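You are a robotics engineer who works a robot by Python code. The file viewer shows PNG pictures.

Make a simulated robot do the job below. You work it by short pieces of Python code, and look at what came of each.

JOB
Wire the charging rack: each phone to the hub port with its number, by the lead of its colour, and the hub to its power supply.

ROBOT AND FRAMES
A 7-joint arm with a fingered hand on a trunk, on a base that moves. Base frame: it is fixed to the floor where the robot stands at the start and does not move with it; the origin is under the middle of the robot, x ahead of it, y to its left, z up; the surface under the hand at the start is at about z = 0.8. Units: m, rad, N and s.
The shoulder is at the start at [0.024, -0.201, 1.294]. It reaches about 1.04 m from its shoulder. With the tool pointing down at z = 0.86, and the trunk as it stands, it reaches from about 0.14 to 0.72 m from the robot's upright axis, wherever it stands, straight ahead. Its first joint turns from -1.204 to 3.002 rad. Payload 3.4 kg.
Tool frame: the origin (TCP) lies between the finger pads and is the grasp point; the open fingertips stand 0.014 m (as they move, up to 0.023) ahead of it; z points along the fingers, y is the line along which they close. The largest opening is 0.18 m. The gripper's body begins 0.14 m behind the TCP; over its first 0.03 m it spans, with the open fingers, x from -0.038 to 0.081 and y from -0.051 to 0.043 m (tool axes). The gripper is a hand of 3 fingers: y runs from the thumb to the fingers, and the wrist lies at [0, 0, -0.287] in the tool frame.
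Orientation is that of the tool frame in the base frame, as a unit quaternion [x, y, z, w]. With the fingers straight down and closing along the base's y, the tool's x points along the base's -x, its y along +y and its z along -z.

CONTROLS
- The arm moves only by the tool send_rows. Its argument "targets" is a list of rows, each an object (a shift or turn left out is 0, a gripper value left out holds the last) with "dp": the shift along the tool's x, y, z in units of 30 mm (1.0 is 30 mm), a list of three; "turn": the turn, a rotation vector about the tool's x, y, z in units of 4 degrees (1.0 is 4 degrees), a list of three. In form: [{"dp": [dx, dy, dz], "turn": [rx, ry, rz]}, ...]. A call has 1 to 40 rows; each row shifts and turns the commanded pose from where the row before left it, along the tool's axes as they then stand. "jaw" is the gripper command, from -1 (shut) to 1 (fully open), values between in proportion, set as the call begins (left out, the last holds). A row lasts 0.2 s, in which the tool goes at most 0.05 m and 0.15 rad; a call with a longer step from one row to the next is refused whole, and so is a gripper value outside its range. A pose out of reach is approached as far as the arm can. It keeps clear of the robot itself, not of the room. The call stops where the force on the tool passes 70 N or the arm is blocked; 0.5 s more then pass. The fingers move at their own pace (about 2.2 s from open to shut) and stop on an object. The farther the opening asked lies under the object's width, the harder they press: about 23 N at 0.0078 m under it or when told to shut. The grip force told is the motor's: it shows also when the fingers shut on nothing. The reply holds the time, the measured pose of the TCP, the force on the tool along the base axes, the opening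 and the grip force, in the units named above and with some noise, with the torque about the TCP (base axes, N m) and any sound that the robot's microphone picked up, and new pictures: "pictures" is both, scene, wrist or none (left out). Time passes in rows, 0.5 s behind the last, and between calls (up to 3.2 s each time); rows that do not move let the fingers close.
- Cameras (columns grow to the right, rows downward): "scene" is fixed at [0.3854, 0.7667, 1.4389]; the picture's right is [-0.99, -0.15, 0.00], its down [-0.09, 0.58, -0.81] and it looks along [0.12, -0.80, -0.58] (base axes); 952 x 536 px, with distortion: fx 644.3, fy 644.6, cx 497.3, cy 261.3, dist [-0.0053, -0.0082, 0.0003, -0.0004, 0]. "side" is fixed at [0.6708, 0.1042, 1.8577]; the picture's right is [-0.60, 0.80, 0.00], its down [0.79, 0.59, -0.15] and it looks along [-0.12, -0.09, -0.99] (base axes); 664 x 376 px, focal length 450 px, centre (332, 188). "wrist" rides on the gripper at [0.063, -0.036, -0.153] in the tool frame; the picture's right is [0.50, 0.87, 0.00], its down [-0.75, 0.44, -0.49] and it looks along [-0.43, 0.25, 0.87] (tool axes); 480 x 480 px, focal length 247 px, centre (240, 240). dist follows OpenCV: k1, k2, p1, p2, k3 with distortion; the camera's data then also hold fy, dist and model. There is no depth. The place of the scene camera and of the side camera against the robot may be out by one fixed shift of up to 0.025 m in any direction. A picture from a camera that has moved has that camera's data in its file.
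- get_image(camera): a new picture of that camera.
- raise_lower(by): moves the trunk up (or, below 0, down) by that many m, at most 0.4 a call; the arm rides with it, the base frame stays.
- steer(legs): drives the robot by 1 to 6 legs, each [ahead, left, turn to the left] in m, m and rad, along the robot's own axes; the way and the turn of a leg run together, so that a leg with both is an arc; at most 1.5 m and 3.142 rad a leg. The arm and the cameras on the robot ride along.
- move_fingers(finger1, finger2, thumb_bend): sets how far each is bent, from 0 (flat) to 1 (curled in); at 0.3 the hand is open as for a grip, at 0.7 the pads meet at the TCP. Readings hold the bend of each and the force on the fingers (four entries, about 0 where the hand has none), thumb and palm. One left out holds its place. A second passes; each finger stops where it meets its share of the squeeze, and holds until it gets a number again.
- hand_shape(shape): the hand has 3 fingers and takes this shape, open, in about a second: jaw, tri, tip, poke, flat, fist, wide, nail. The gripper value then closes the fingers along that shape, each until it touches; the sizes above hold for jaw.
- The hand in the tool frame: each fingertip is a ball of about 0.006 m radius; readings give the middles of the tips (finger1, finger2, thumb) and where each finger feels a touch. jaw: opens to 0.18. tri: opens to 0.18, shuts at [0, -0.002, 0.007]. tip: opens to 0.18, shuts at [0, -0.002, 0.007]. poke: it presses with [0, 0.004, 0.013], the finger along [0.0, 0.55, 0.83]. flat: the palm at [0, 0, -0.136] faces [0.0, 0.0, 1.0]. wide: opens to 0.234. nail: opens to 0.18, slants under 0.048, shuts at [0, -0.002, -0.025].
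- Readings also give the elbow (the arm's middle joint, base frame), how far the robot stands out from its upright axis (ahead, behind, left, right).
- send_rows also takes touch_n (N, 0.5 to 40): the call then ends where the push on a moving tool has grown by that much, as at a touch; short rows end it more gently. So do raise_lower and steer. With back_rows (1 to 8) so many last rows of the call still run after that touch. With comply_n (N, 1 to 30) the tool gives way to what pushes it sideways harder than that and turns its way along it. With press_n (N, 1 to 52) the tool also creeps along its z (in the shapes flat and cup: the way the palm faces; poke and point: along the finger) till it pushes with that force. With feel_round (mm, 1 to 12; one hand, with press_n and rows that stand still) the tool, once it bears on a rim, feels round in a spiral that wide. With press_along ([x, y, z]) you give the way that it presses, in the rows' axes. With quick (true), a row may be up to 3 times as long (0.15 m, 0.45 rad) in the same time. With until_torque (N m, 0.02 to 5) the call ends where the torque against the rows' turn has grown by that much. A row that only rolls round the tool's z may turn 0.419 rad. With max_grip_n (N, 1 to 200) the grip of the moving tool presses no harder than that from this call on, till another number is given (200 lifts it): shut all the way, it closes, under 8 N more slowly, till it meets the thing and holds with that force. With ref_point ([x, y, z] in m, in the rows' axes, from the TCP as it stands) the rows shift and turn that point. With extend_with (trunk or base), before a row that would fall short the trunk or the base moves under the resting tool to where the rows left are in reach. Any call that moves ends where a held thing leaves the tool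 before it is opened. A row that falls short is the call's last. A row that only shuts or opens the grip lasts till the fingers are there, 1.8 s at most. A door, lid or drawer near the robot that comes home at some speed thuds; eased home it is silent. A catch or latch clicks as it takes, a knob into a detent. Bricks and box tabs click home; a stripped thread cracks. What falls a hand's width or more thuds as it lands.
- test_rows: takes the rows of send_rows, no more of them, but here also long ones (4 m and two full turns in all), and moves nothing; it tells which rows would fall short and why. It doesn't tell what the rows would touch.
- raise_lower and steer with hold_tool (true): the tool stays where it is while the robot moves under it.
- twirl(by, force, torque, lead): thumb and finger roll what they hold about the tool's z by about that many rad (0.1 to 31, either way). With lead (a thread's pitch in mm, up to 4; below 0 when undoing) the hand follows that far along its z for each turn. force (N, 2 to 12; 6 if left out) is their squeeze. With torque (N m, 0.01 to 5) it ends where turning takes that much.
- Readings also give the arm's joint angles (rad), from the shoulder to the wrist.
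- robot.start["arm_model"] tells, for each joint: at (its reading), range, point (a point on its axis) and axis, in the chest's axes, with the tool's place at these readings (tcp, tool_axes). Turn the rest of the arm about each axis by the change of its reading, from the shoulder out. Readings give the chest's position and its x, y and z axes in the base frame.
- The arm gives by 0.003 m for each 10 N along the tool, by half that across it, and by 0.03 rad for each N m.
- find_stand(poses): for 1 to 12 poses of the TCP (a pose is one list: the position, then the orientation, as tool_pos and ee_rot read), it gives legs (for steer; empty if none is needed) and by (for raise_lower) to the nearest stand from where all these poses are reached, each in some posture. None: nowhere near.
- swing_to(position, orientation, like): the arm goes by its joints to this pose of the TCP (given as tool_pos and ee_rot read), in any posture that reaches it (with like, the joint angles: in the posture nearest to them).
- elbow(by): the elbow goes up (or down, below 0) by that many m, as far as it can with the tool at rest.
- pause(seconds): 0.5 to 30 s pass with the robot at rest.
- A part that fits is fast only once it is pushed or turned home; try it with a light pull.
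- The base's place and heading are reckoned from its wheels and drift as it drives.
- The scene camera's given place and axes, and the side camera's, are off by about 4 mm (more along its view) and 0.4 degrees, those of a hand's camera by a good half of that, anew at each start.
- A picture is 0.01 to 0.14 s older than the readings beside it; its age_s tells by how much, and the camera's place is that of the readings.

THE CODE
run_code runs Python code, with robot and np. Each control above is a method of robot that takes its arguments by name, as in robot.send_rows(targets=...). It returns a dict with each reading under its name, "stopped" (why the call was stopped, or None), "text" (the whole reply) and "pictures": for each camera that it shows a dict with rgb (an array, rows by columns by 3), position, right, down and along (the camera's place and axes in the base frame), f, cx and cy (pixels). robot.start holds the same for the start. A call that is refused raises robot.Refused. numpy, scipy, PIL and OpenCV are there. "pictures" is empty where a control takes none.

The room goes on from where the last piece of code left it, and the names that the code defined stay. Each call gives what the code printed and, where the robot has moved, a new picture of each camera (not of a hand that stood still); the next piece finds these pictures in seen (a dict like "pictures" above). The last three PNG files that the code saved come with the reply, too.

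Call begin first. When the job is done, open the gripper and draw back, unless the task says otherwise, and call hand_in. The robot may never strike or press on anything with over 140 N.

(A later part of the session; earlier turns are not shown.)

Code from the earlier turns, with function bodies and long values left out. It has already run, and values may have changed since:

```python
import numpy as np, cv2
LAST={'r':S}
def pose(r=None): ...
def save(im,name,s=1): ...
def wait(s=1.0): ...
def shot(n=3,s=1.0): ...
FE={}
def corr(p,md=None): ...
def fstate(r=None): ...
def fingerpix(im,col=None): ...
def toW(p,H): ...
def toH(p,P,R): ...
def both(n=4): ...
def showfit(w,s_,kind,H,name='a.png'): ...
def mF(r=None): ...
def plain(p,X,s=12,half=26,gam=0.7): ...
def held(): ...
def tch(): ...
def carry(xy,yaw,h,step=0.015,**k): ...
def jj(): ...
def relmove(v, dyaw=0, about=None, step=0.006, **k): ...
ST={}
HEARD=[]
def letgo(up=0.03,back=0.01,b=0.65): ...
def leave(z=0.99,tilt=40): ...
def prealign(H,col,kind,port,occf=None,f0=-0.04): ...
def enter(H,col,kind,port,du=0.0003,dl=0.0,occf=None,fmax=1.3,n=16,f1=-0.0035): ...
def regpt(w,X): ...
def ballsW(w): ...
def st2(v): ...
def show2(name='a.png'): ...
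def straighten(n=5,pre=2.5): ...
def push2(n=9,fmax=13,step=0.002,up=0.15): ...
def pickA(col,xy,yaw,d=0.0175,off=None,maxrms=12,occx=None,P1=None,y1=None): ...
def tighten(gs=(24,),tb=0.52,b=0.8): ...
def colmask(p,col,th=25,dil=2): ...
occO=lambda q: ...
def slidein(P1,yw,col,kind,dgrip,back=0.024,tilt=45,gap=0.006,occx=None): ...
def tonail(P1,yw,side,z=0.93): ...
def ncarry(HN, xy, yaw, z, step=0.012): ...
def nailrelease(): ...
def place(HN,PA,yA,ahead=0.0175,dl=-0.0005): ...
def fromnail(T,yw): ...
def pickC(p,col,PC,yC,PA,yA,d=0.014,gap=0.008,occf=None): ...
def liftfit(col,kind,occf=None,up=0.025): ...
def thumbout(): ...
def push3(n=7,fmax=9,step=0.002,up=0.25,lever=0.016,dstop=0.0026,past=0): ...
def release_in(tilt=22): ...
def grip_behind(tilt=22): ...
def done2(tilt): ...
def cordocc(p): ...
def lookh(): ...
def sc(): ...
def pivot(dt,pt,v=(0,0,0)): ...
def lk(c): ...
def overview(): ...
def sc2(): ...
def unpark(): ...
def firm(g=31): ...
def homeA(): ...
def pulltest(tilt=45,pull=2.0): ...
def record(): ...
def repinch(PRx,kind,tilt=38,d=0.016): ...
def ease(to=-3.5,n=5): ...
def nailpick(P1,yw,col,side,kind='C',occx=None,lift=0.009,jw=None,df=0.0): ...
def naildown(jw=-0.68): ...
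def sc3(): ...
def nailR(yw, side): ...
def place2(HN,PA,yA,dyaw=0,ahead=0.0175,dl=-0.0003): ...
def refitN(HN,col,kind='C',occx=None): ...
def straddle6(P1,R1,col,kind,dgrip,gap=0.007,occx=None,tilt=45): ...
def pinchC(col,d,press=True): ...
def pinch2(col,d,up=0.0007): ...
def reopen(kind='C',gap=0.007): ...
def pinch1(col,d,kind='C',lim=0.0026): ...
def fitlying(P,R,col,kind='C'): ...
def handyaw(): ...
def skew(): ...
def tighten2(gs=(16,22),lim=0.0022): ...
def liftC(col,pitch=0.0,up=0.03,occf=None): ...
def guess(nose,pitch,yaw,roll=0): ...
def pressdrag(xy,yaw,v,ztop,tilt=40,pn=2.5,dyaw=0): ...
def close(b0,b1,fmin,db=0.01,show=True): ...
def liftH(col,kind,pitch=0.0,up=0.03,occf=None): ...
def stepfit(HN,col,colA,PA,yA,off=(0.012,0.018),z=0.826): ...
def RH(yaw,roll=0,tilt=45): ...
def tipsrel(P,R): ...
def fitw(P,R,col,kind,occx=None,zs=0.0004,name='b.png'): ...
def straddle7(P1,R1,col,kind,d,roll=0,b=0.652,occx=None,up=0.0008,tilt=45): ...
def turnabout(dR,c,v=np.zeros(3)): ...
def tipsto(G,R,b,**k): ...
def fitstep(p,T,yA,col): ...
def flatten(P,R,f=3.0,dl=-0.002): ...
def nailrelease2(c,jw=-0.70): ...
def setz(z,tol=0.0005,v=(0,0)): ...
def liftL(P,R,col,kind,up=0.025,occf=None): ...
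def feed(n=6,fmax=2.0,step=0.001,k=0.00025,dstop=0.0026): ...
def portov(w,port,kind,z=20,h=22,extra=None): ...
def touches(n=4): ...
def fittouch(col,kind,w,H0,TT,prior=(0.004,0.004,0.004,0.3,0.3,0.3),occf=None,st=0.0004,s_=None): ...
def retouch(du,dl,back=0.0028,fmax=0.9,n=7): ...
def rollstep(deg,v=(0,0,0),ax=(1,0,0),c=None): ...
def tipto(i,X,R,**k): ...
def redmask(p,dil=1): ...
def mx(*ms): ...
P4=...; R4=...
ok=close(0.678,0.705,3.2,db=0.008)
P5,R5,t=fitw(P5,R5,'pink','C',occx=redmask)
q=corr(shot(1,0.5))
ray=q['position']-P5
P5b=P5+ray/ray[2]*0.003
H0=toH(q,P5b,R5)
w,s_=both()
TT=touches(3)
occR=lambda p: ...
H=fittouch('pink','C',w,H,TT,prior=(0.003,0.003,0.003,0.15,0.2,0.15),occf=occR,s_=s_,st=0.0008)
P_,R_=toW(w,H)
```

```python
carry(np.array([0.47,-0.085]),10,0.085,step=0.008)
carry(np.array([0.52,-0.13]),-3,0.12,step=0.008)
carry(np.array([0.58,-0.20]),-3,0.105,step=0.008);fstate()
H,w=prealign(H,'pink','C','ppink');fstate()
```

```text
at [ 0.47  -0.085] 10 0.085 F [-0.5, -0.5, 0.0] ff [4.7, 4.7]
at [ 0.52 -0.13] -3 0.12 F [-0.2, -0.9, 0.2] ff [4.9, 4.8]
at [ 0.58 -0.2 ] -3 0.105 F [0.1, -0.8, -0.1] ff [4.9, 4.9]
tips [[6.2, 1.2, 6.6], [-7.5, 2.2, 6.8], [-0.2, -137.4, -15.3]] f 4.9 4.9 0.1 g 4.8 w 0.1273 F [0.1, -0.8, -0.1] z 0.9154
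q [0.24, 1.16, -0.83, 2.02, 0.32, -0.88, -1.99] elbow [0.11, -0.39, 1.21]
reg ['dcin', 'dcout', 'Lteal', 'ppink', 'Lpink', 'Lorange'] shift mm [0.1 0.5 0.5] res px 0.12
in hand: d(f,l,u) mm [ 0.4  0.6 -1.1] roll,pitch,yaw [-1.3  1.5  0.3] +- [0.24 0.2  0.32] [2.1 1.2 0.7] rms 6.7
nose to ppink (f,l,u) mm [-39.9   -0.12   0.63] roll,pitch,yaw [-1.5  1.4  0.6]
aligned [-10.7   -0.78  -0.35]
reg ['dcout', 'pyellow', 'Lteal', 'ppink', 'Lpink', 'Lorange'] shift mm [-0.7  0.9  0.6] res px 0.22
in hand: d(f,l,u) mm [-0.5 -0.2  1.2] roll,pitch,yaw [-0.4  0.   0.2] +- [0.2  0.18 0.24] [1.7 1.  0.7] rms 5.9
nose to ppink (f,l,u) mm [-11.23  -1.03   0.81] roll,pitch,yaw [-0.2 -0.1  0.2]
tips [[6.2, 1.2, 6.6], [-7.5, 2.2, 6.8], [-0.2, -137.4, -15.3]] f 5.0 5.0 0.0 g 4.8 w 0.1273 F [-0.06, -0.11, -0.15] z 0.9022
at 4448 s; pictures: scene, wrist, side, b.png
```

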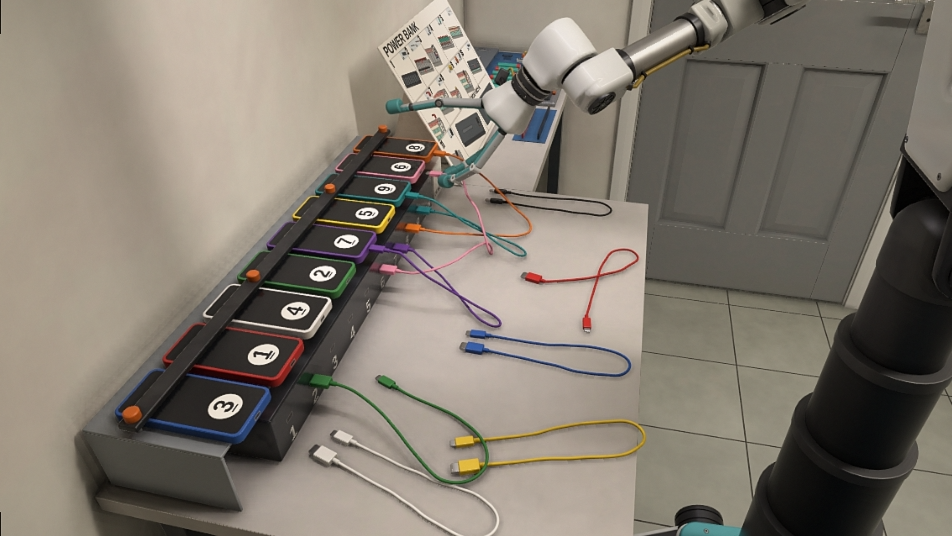

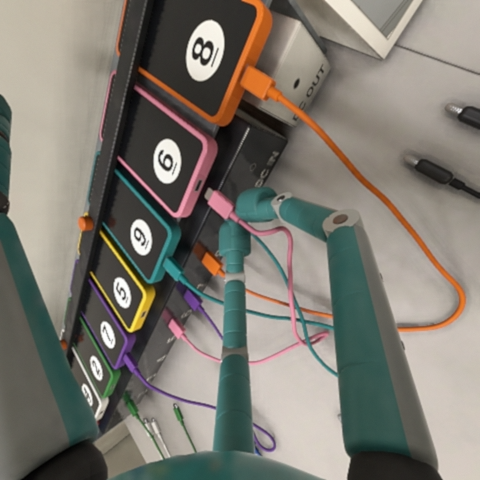

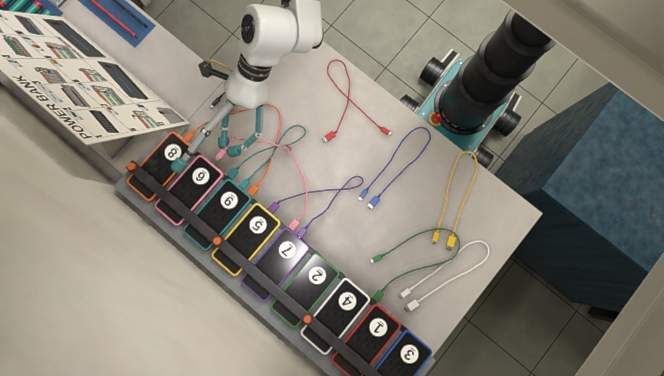

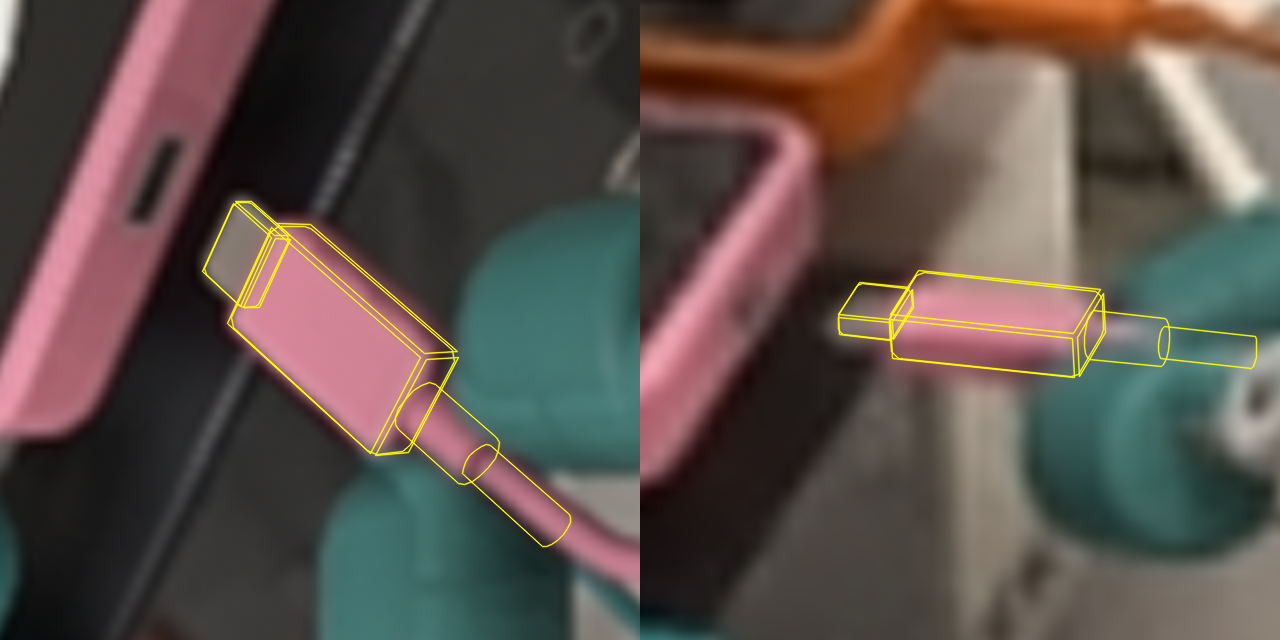

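```python
def alongray(H,t): return (H[0]*(1+t/np.linalg.norm(H[0])),H[1])
H=alongray(H,0.0013)
enter(H,'pink','C','ppink',du=0.0004,dl=0.0,fmax=0.9)
x,F=st2([0,0,0]);show2('b.png')
```

```text
aligned [-3.04  0.03  0.18]
   [-3.1 -0.   0.2] [-0.4  0.4  0.3]
   [-2.2 -0.1 -0.3] [0.1 0.5 0.2]
   [-1.7  1.   0.2] [0.1 0.2 0. ]
   [-1.7  0.9  0.2] [-0.3  0.  -0.1]
   [-1.8 -0.7  1.1] [-0.4  0.2  0.1]
   [-2.1  0.1  0.6] [-0.2  0.6 -0.1]
   [-1.3 -1.2  0.5] [-0.1  0.4 -0. ]
   [-1.3 -1.1  0.5] [-0.4  0.6  0.2]
   [-0.8 -0.2  0.1] [-1.1 -0.1 -0.2]
hand [-0.8 -0.2  0.1] depth -0.7 side -0.5 pitch -0 yaw -1 rms 6 F [-0.8  0.  -0.2] ff [5.1, 4.9]  
balls [-33.5   0.3   1. ] depth -0.7 side -0.5 pitch -0 yaw -0 F [-0.9 -0.3  0.2] [5.3, 5.0]
at 4465 s; pictures: scene, wrist, side, a.png, b.png
```

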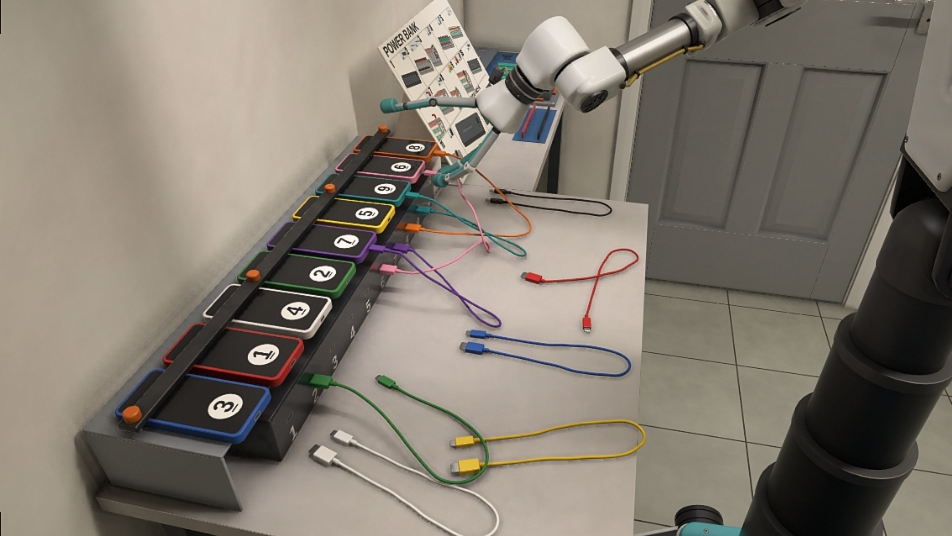

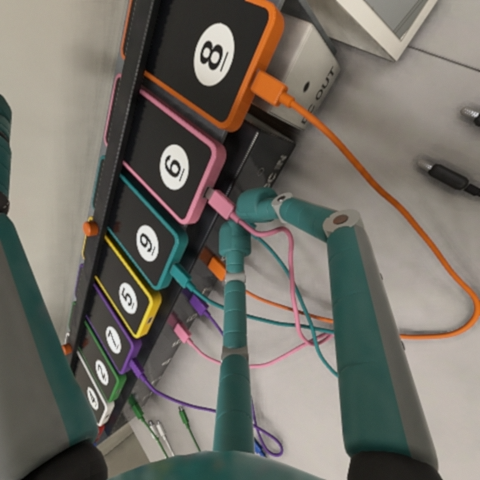

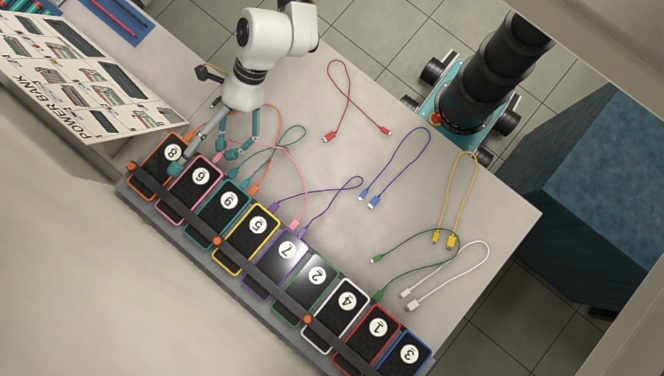

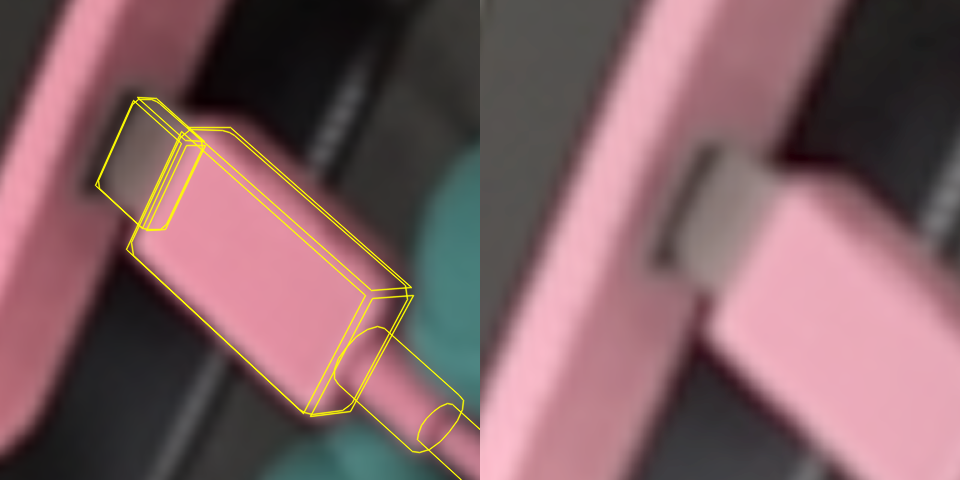

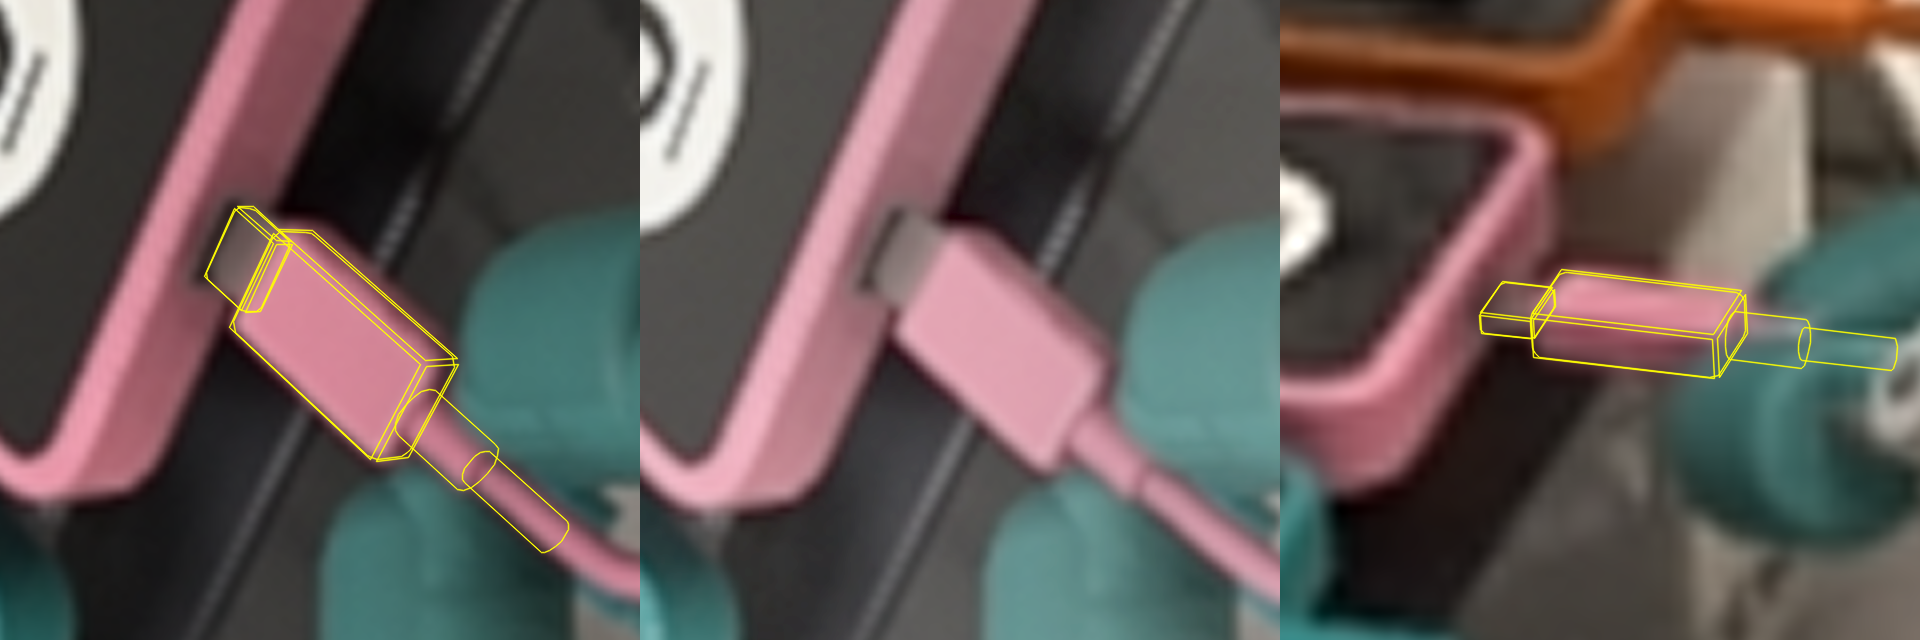

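```python
retouch(0.0011,0.0001,back=0.002,n=8)
```

```text
hand [-1.9 -0.   0.1] depth -1.7 side -0.0 pitch -1 yaw -0 rms 5 F [ 0.   0.5 -0.1] ff [5.0, 4.9]  
hand [-2.2  0.7  0.6] depth -2.0 side 0.5 pitch 0 yaw -1 rms 5 F [-0.   0.4 -0.2] ff [5.1, 5.0]  
hand [-1.4  0.6  1. ] depth -1.2 side 0.3 pitch 1 yaw -1 rms 5 F [0.1 0.5 0.2] ff [4.9, 5.1]  
hand [-0.7  0.6  1.6] depth -0.4 side 0.5 pitch 0 yaw -1 rms 5 F [-0.8  0.3  0.2] ff [5.1, 5.1]  
hand [-0.9  0.3  1. ] depth -0.5 side 0.4 pitch -0 yaw -1 rms 5 F [-0.2  0.5 -0.3] ff [4.9, 5.1]  
hand [-0.4  0.3  0.6] depth -0.4 side 0.3 pitch 0 yaw -1 rms 5 F [-1.   0.3 -0.1] ff [5.0, 5.3]
at 4472 s; pictures: scene, wrist, side, a.png
```

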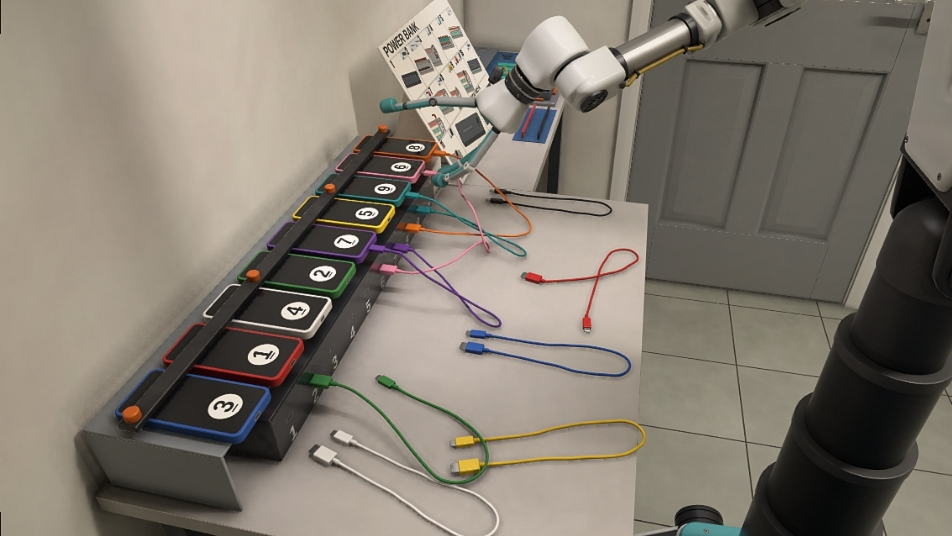

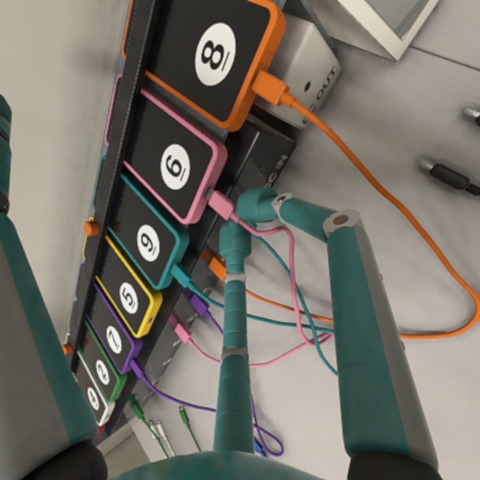

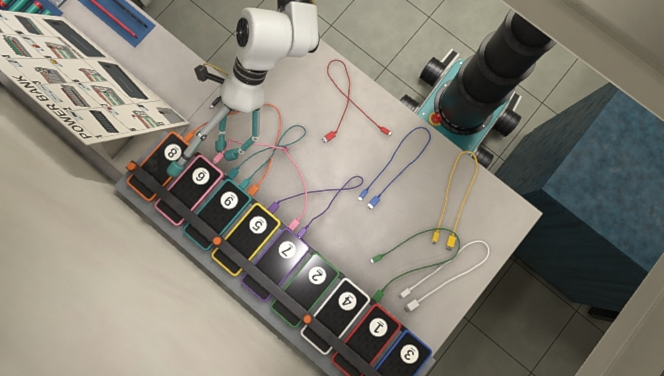

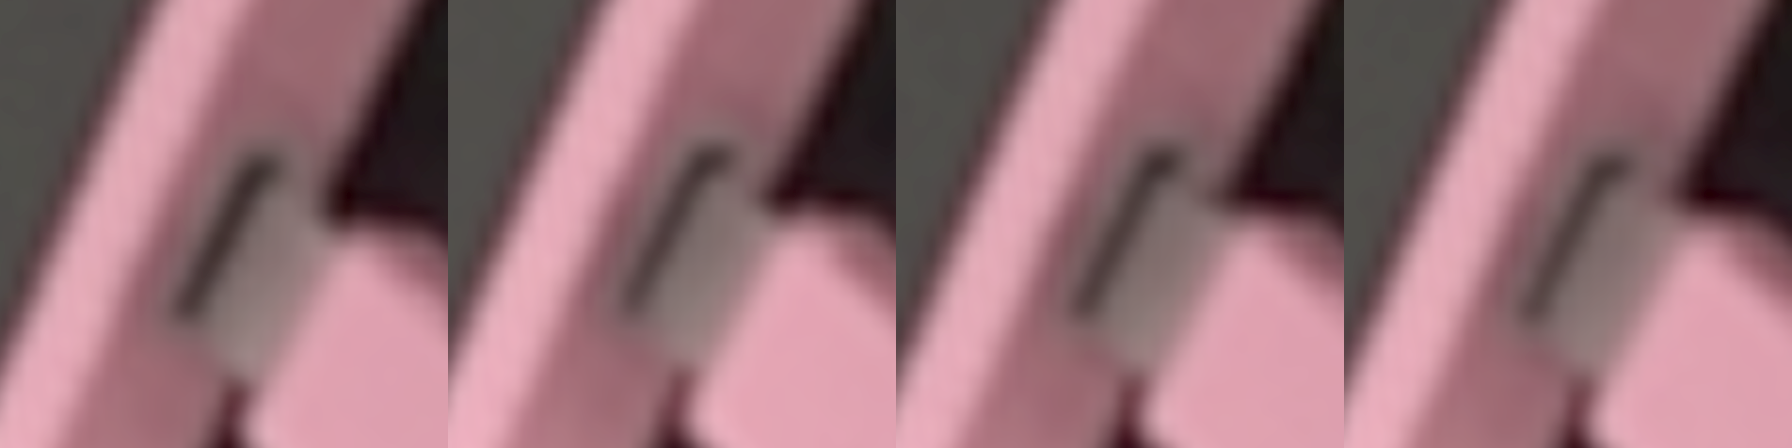

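```python
ims=[]
for i in range(7):
    x=ST['x']
    x,F=st2([0.0011,np.clip(0.5*0.03*x[3],-0.0006,0.0006)-(0.0002 if i<2 else 0),np.clip(-0.5*0.03*x[2],-0.0006,0.0006)+0.0002]);held()
    ims.append(plain(ST['w'],FE['ppink'],16,14))
    if F[0]<-5.5 or x[0]>0.003 or abs(x[2])>0.14 or abs(x[3])>0.14 or (F[0]<-3.2 and x[0]<0.0002): break
save(np.hstack(ims[-4:]),'a.png');show2('b.png');fstate()
```

```text
balls [-33.6   1.5  -0. ] depth -0.1 side 0.3 pitch 0 yaw 1 F [-1.5  0.6 -0.2] [5.1, 5.4]
balls [-34.1  -1.1   0.7] depth 0.8 side 0.3 pitch -0 yaw 0 F [-2.7  0.3 -0.2] [5.3, 5.5]
balls [-32.5   0.2   0.4] depth 0.8 side 0.3 pitch -1 yaw 0 F [-3.6 -0.2 -0.1] [5.6, 5.6]
balls [-30.1   1.6   2.1] depth 1.8 side 0.2 pitch 4 yaw -0 F [-6.9  0.6 -0.2] [5.1, 6.6]
tips [[7.0, 2.7, 7.6], [-6.5, 1.9, 7.8], [-0.2, -137.4, -15.3]] f 5.1 6.6 0.0 g 5.4 w 0.1264 F [-6.85, 0.65, -0.34] z 0.9042
at 4477 s; pictures: scene, wrist, side, a.png, b.png
```

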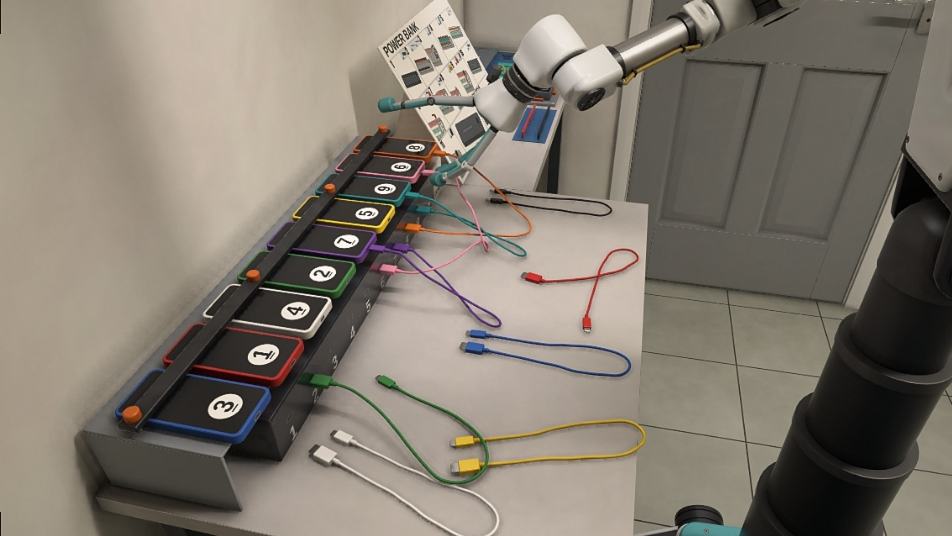

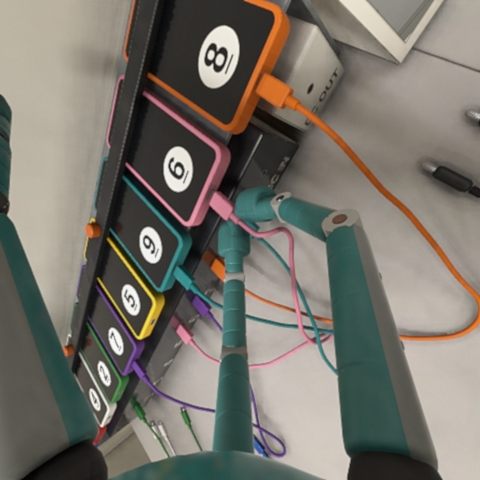

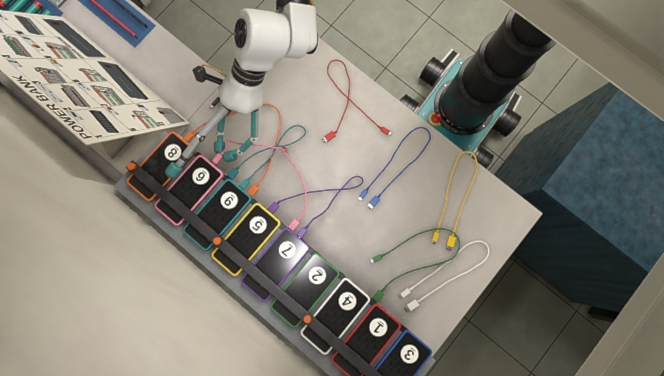

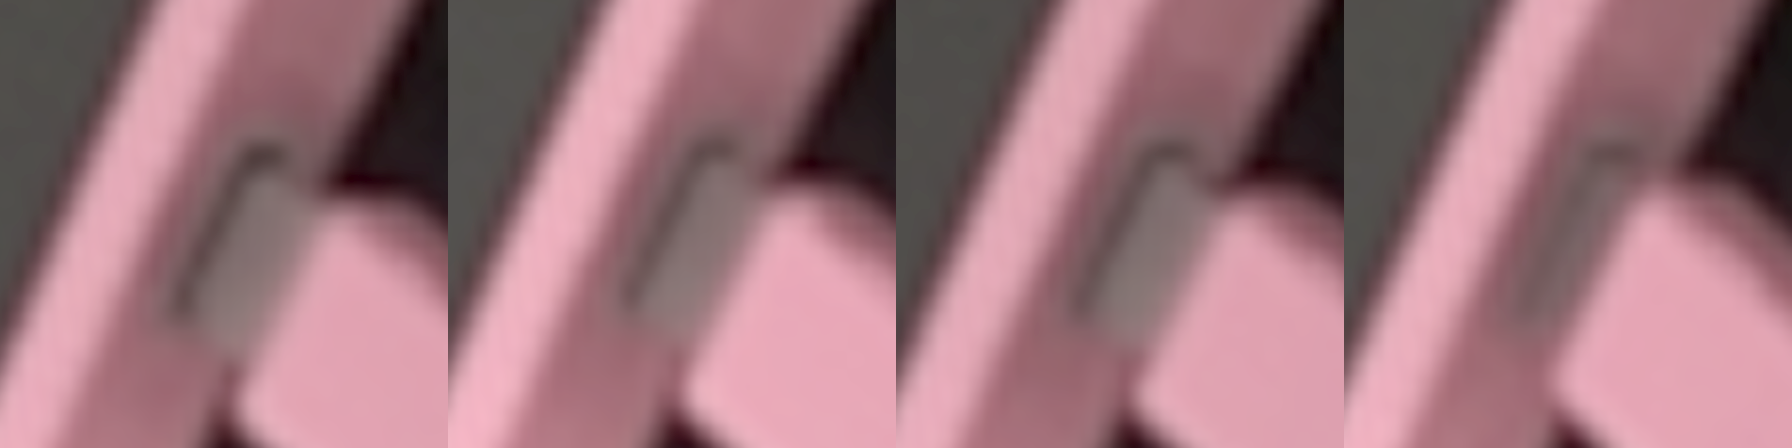

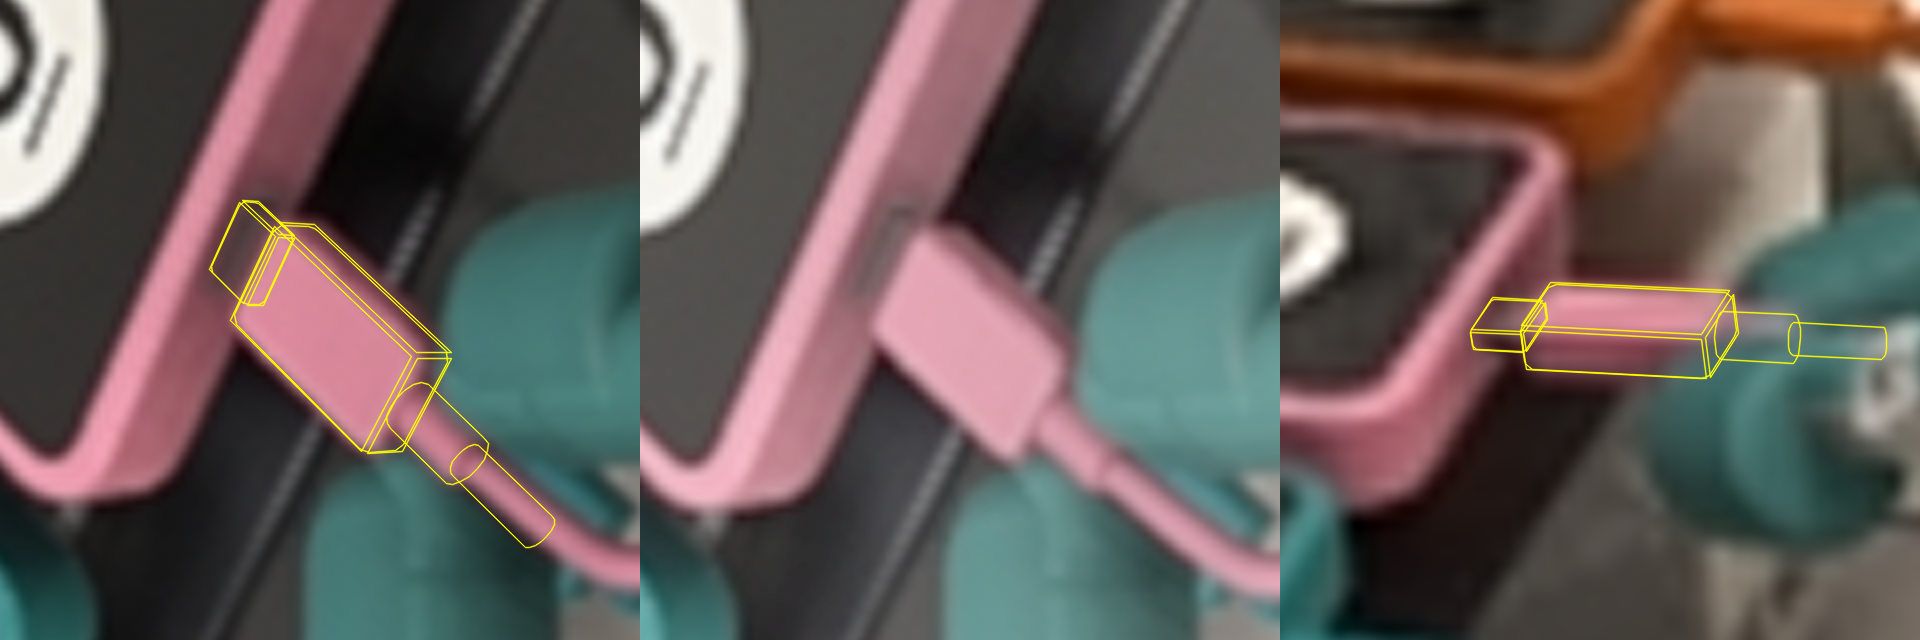

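```python
def push4(n=8,fmax=12,step=0.0013,lever=0.028,up=0.05,past=1,dstop=1):
    x,F=ST['x'],mF()-ST['F0'];snapat=None;n0=len(HEARD)
    for i in range(n):
        x,F=st2([step,np.clip(0.5*lever*x[3],-0.0008,0.0008),np.clip(-0.5*lever*x[2],-0.0009,0.0009)+up*step])
        if min(LAST['r']['finger forces'][:2])<1.5: print('grip lost');break
        if len(HEARD)>n0 and snapat is None: snapat=i
        if snapat is not None:
            if i>=snapat+past or F[0]<-fmax-1: break
        elif F[0]<-fmax or abs(x[2])>0.16 or abs(x[3])>0.16 or x[0]>dstop: break
    show2();fstate();return x,F
x,F=push4(n=7,fmax=11)
```

```text
balls [-29.6  -0.1  -0.6] depth 2.3 side 0.3 pitch 1 yaw 1 F [-8.   0.7 -0.2] [5.4, 7.3]
balls [-30.4   0.9  -1.3] depth 2.6 side 0.2 pitch -1 yaw 1 F [-8.7  0.4 -0.5] [5.8, 7.7]
balls [-27.7  -1.7  -2.3] depth 3.0 side 0.2 pitch 0 yaw 2 F [-7.6  0.4 -0.2] [6.3, 7.4]
balls [-28.9  -0.9  -2.1] depth 3.3 side 0.2 pitch -3 yaw 2 F [-8.5  0.4 -1.1] [7.0, 8.9]
   HEARD snap at 4482.6
balls [-26.2   0.6  -1.2] depth 6.0 side 0.1 pitch 1 yaw -0 F [-9.3  0.5 -0.7] [7.1, 8.2]
balls [-26.3  -0.2  -1.4] depth 6.2 side 0.0 pitch 0 yaw -0 F [-10.9   0.4  -1. ] [7.0, 8.9]
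tips [[6.7, 1.4, 7.1], [-7.2, 1.9, 8.6], [-0.2, -137.4, -15.3]] f 7.0 8.9 0.1 g 8.2 w 0.1263 F [-10.78, 0.69, -1.06] z 0.901
at 4484 s; pictures: scene, wrist, side, a.png
```

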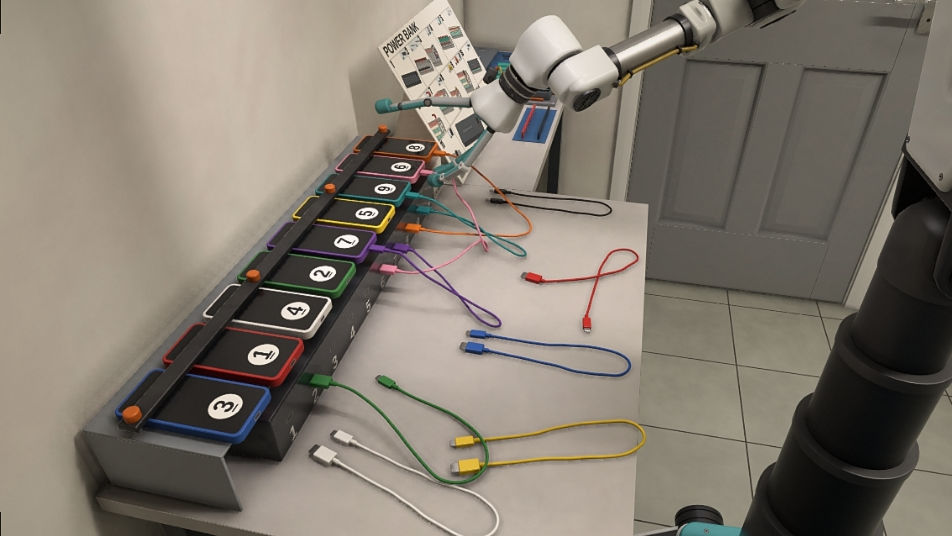

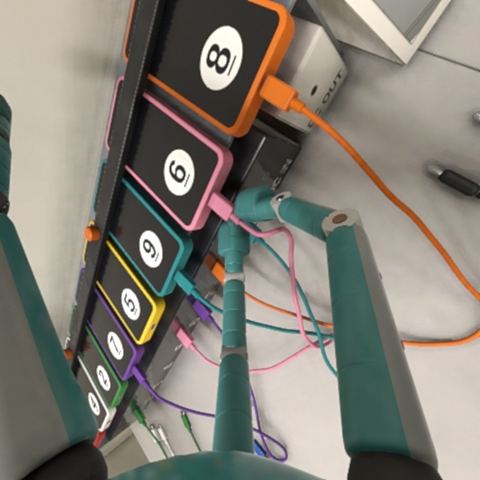

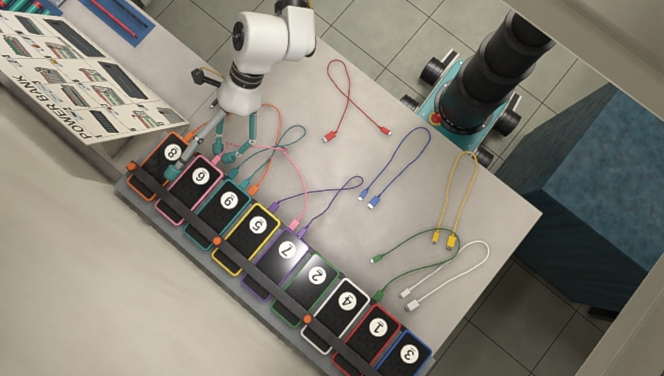

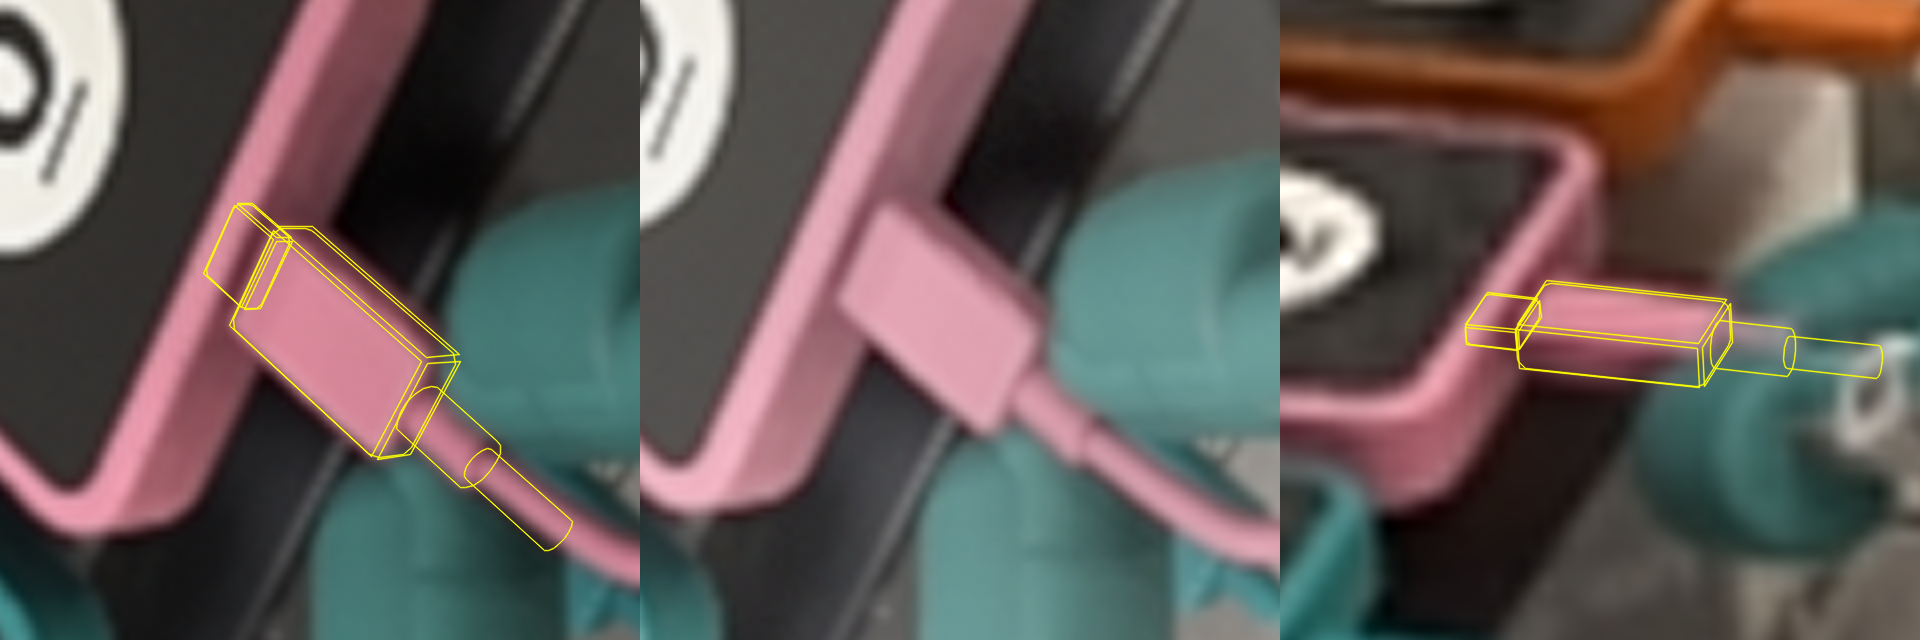

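```python
ease();letgo(b=0.65);record();leave()
jj()
```

```text
F [-7.6  0.4 -0.7] [6.2, 7.4]
  F [-6.9  0.5 -0.6] [5.8, 7.2]
  F [-5.7  0.2 -0.6] [5.5, 6.8]
  F [-3.5  0.5 -1.2] [4.9, 6.1]
tips [[15.9, 8.9, 7.2], [-14.9, 8.8, 7.3], [-0.2, -137.4, -15.3]] f 0.1 0.1 0.0 g 0.0 w 0.1345 F [-0.09, -0.11, -0.15] z 0.901
balls [-43.    0.2  25.2] depth 5.4 side 0.1 pitch 2 yaw -0 F [-0.3  0.1  0.4] [0.1, 0.0]
['h2', 'porange', 'h8', 'pteal', 'h9', 'ppurple', 'h7', 'h6', 'ppink'] {'pteal': 6.2, 'h9': 9.3, 'ppurple': np.float64(6.2), 'h7': np.float64(9.2), 'h6': 8.2, 'ppink': 5.4}
q [0.16, 1.41, -0.79, 2.35, 0.28, -0.98, -1.82] elbow [0.08, -0.42, 1.3]
at 4499 s; pictures: scene, wrist, side, a.png
```

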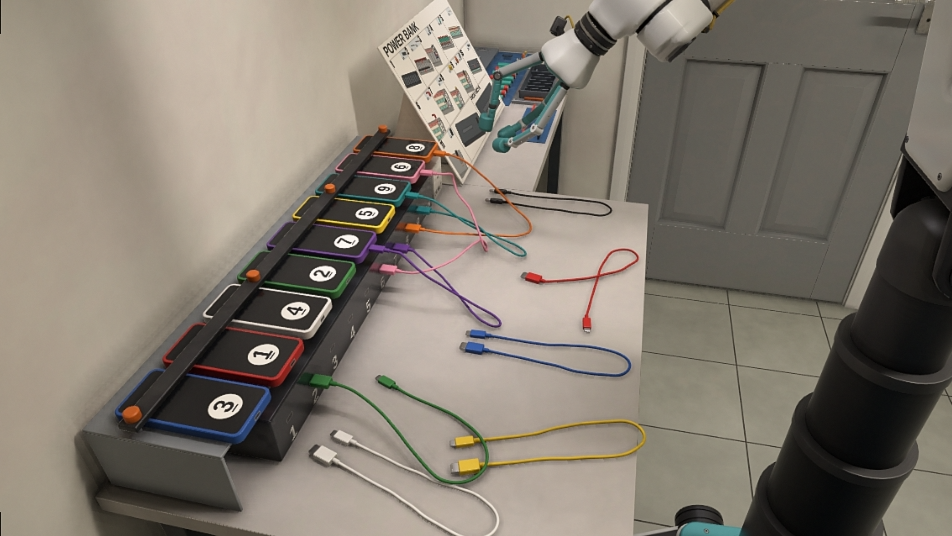

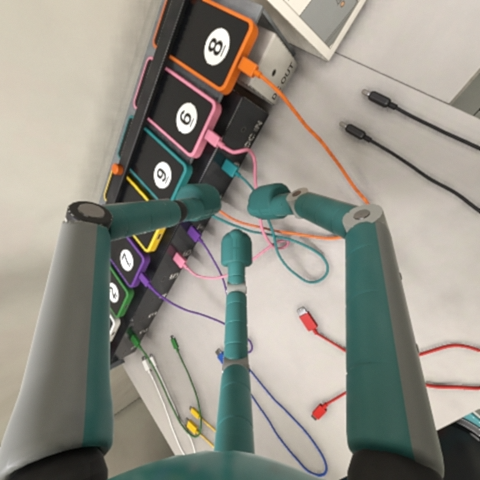

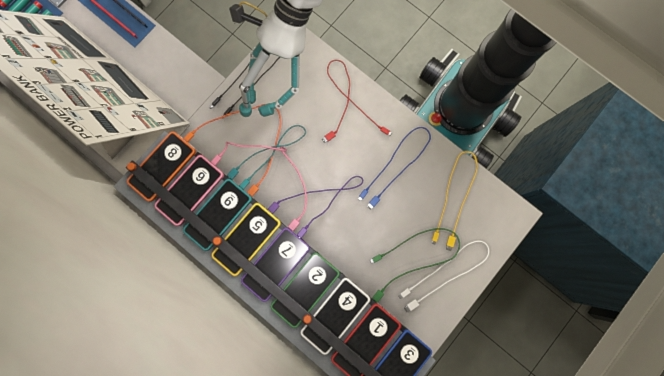

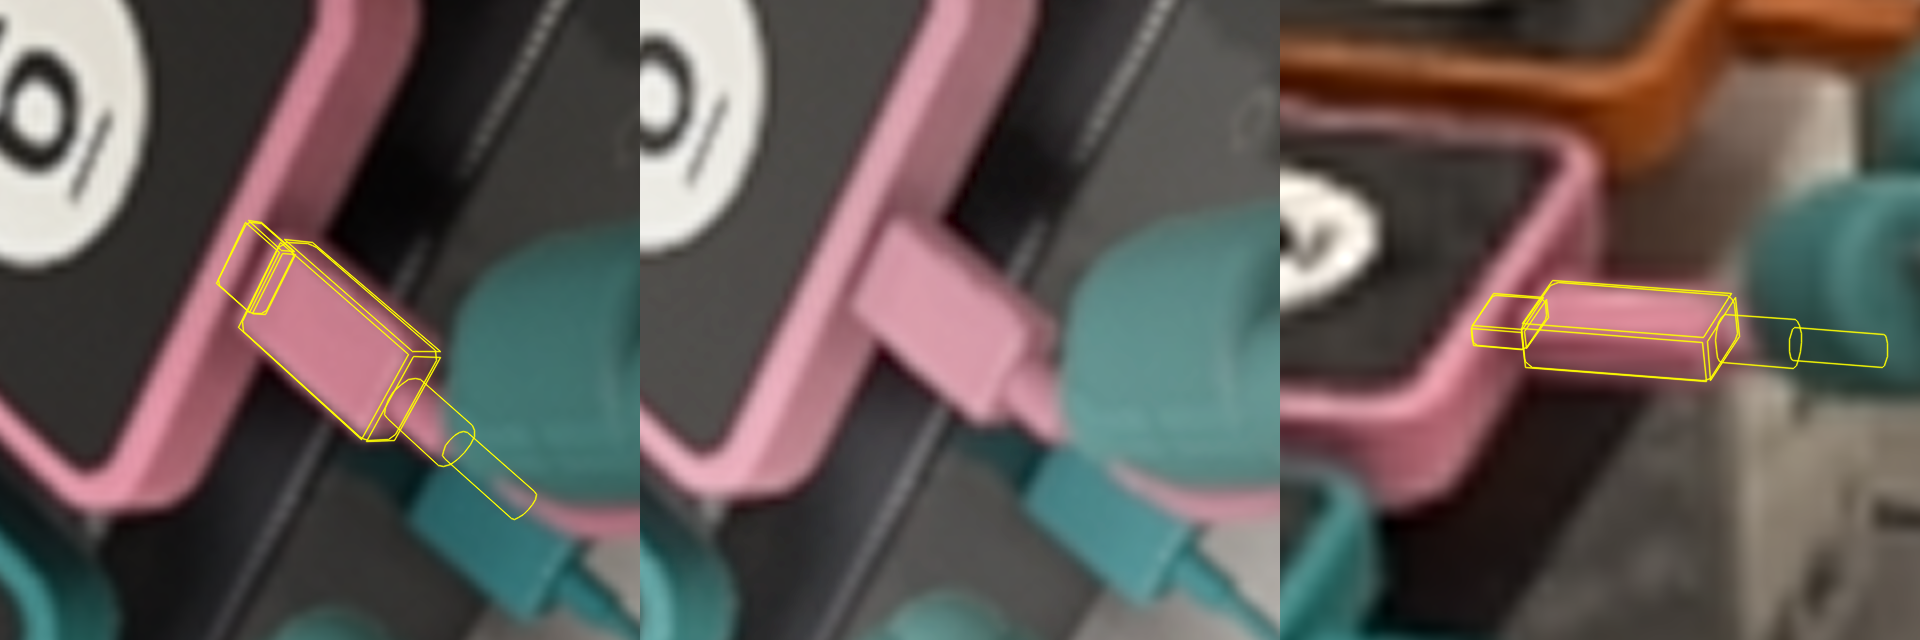

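```python
overview()
```

```text
at 4502 s; pictures: scene, wrist, side, plan.png
```

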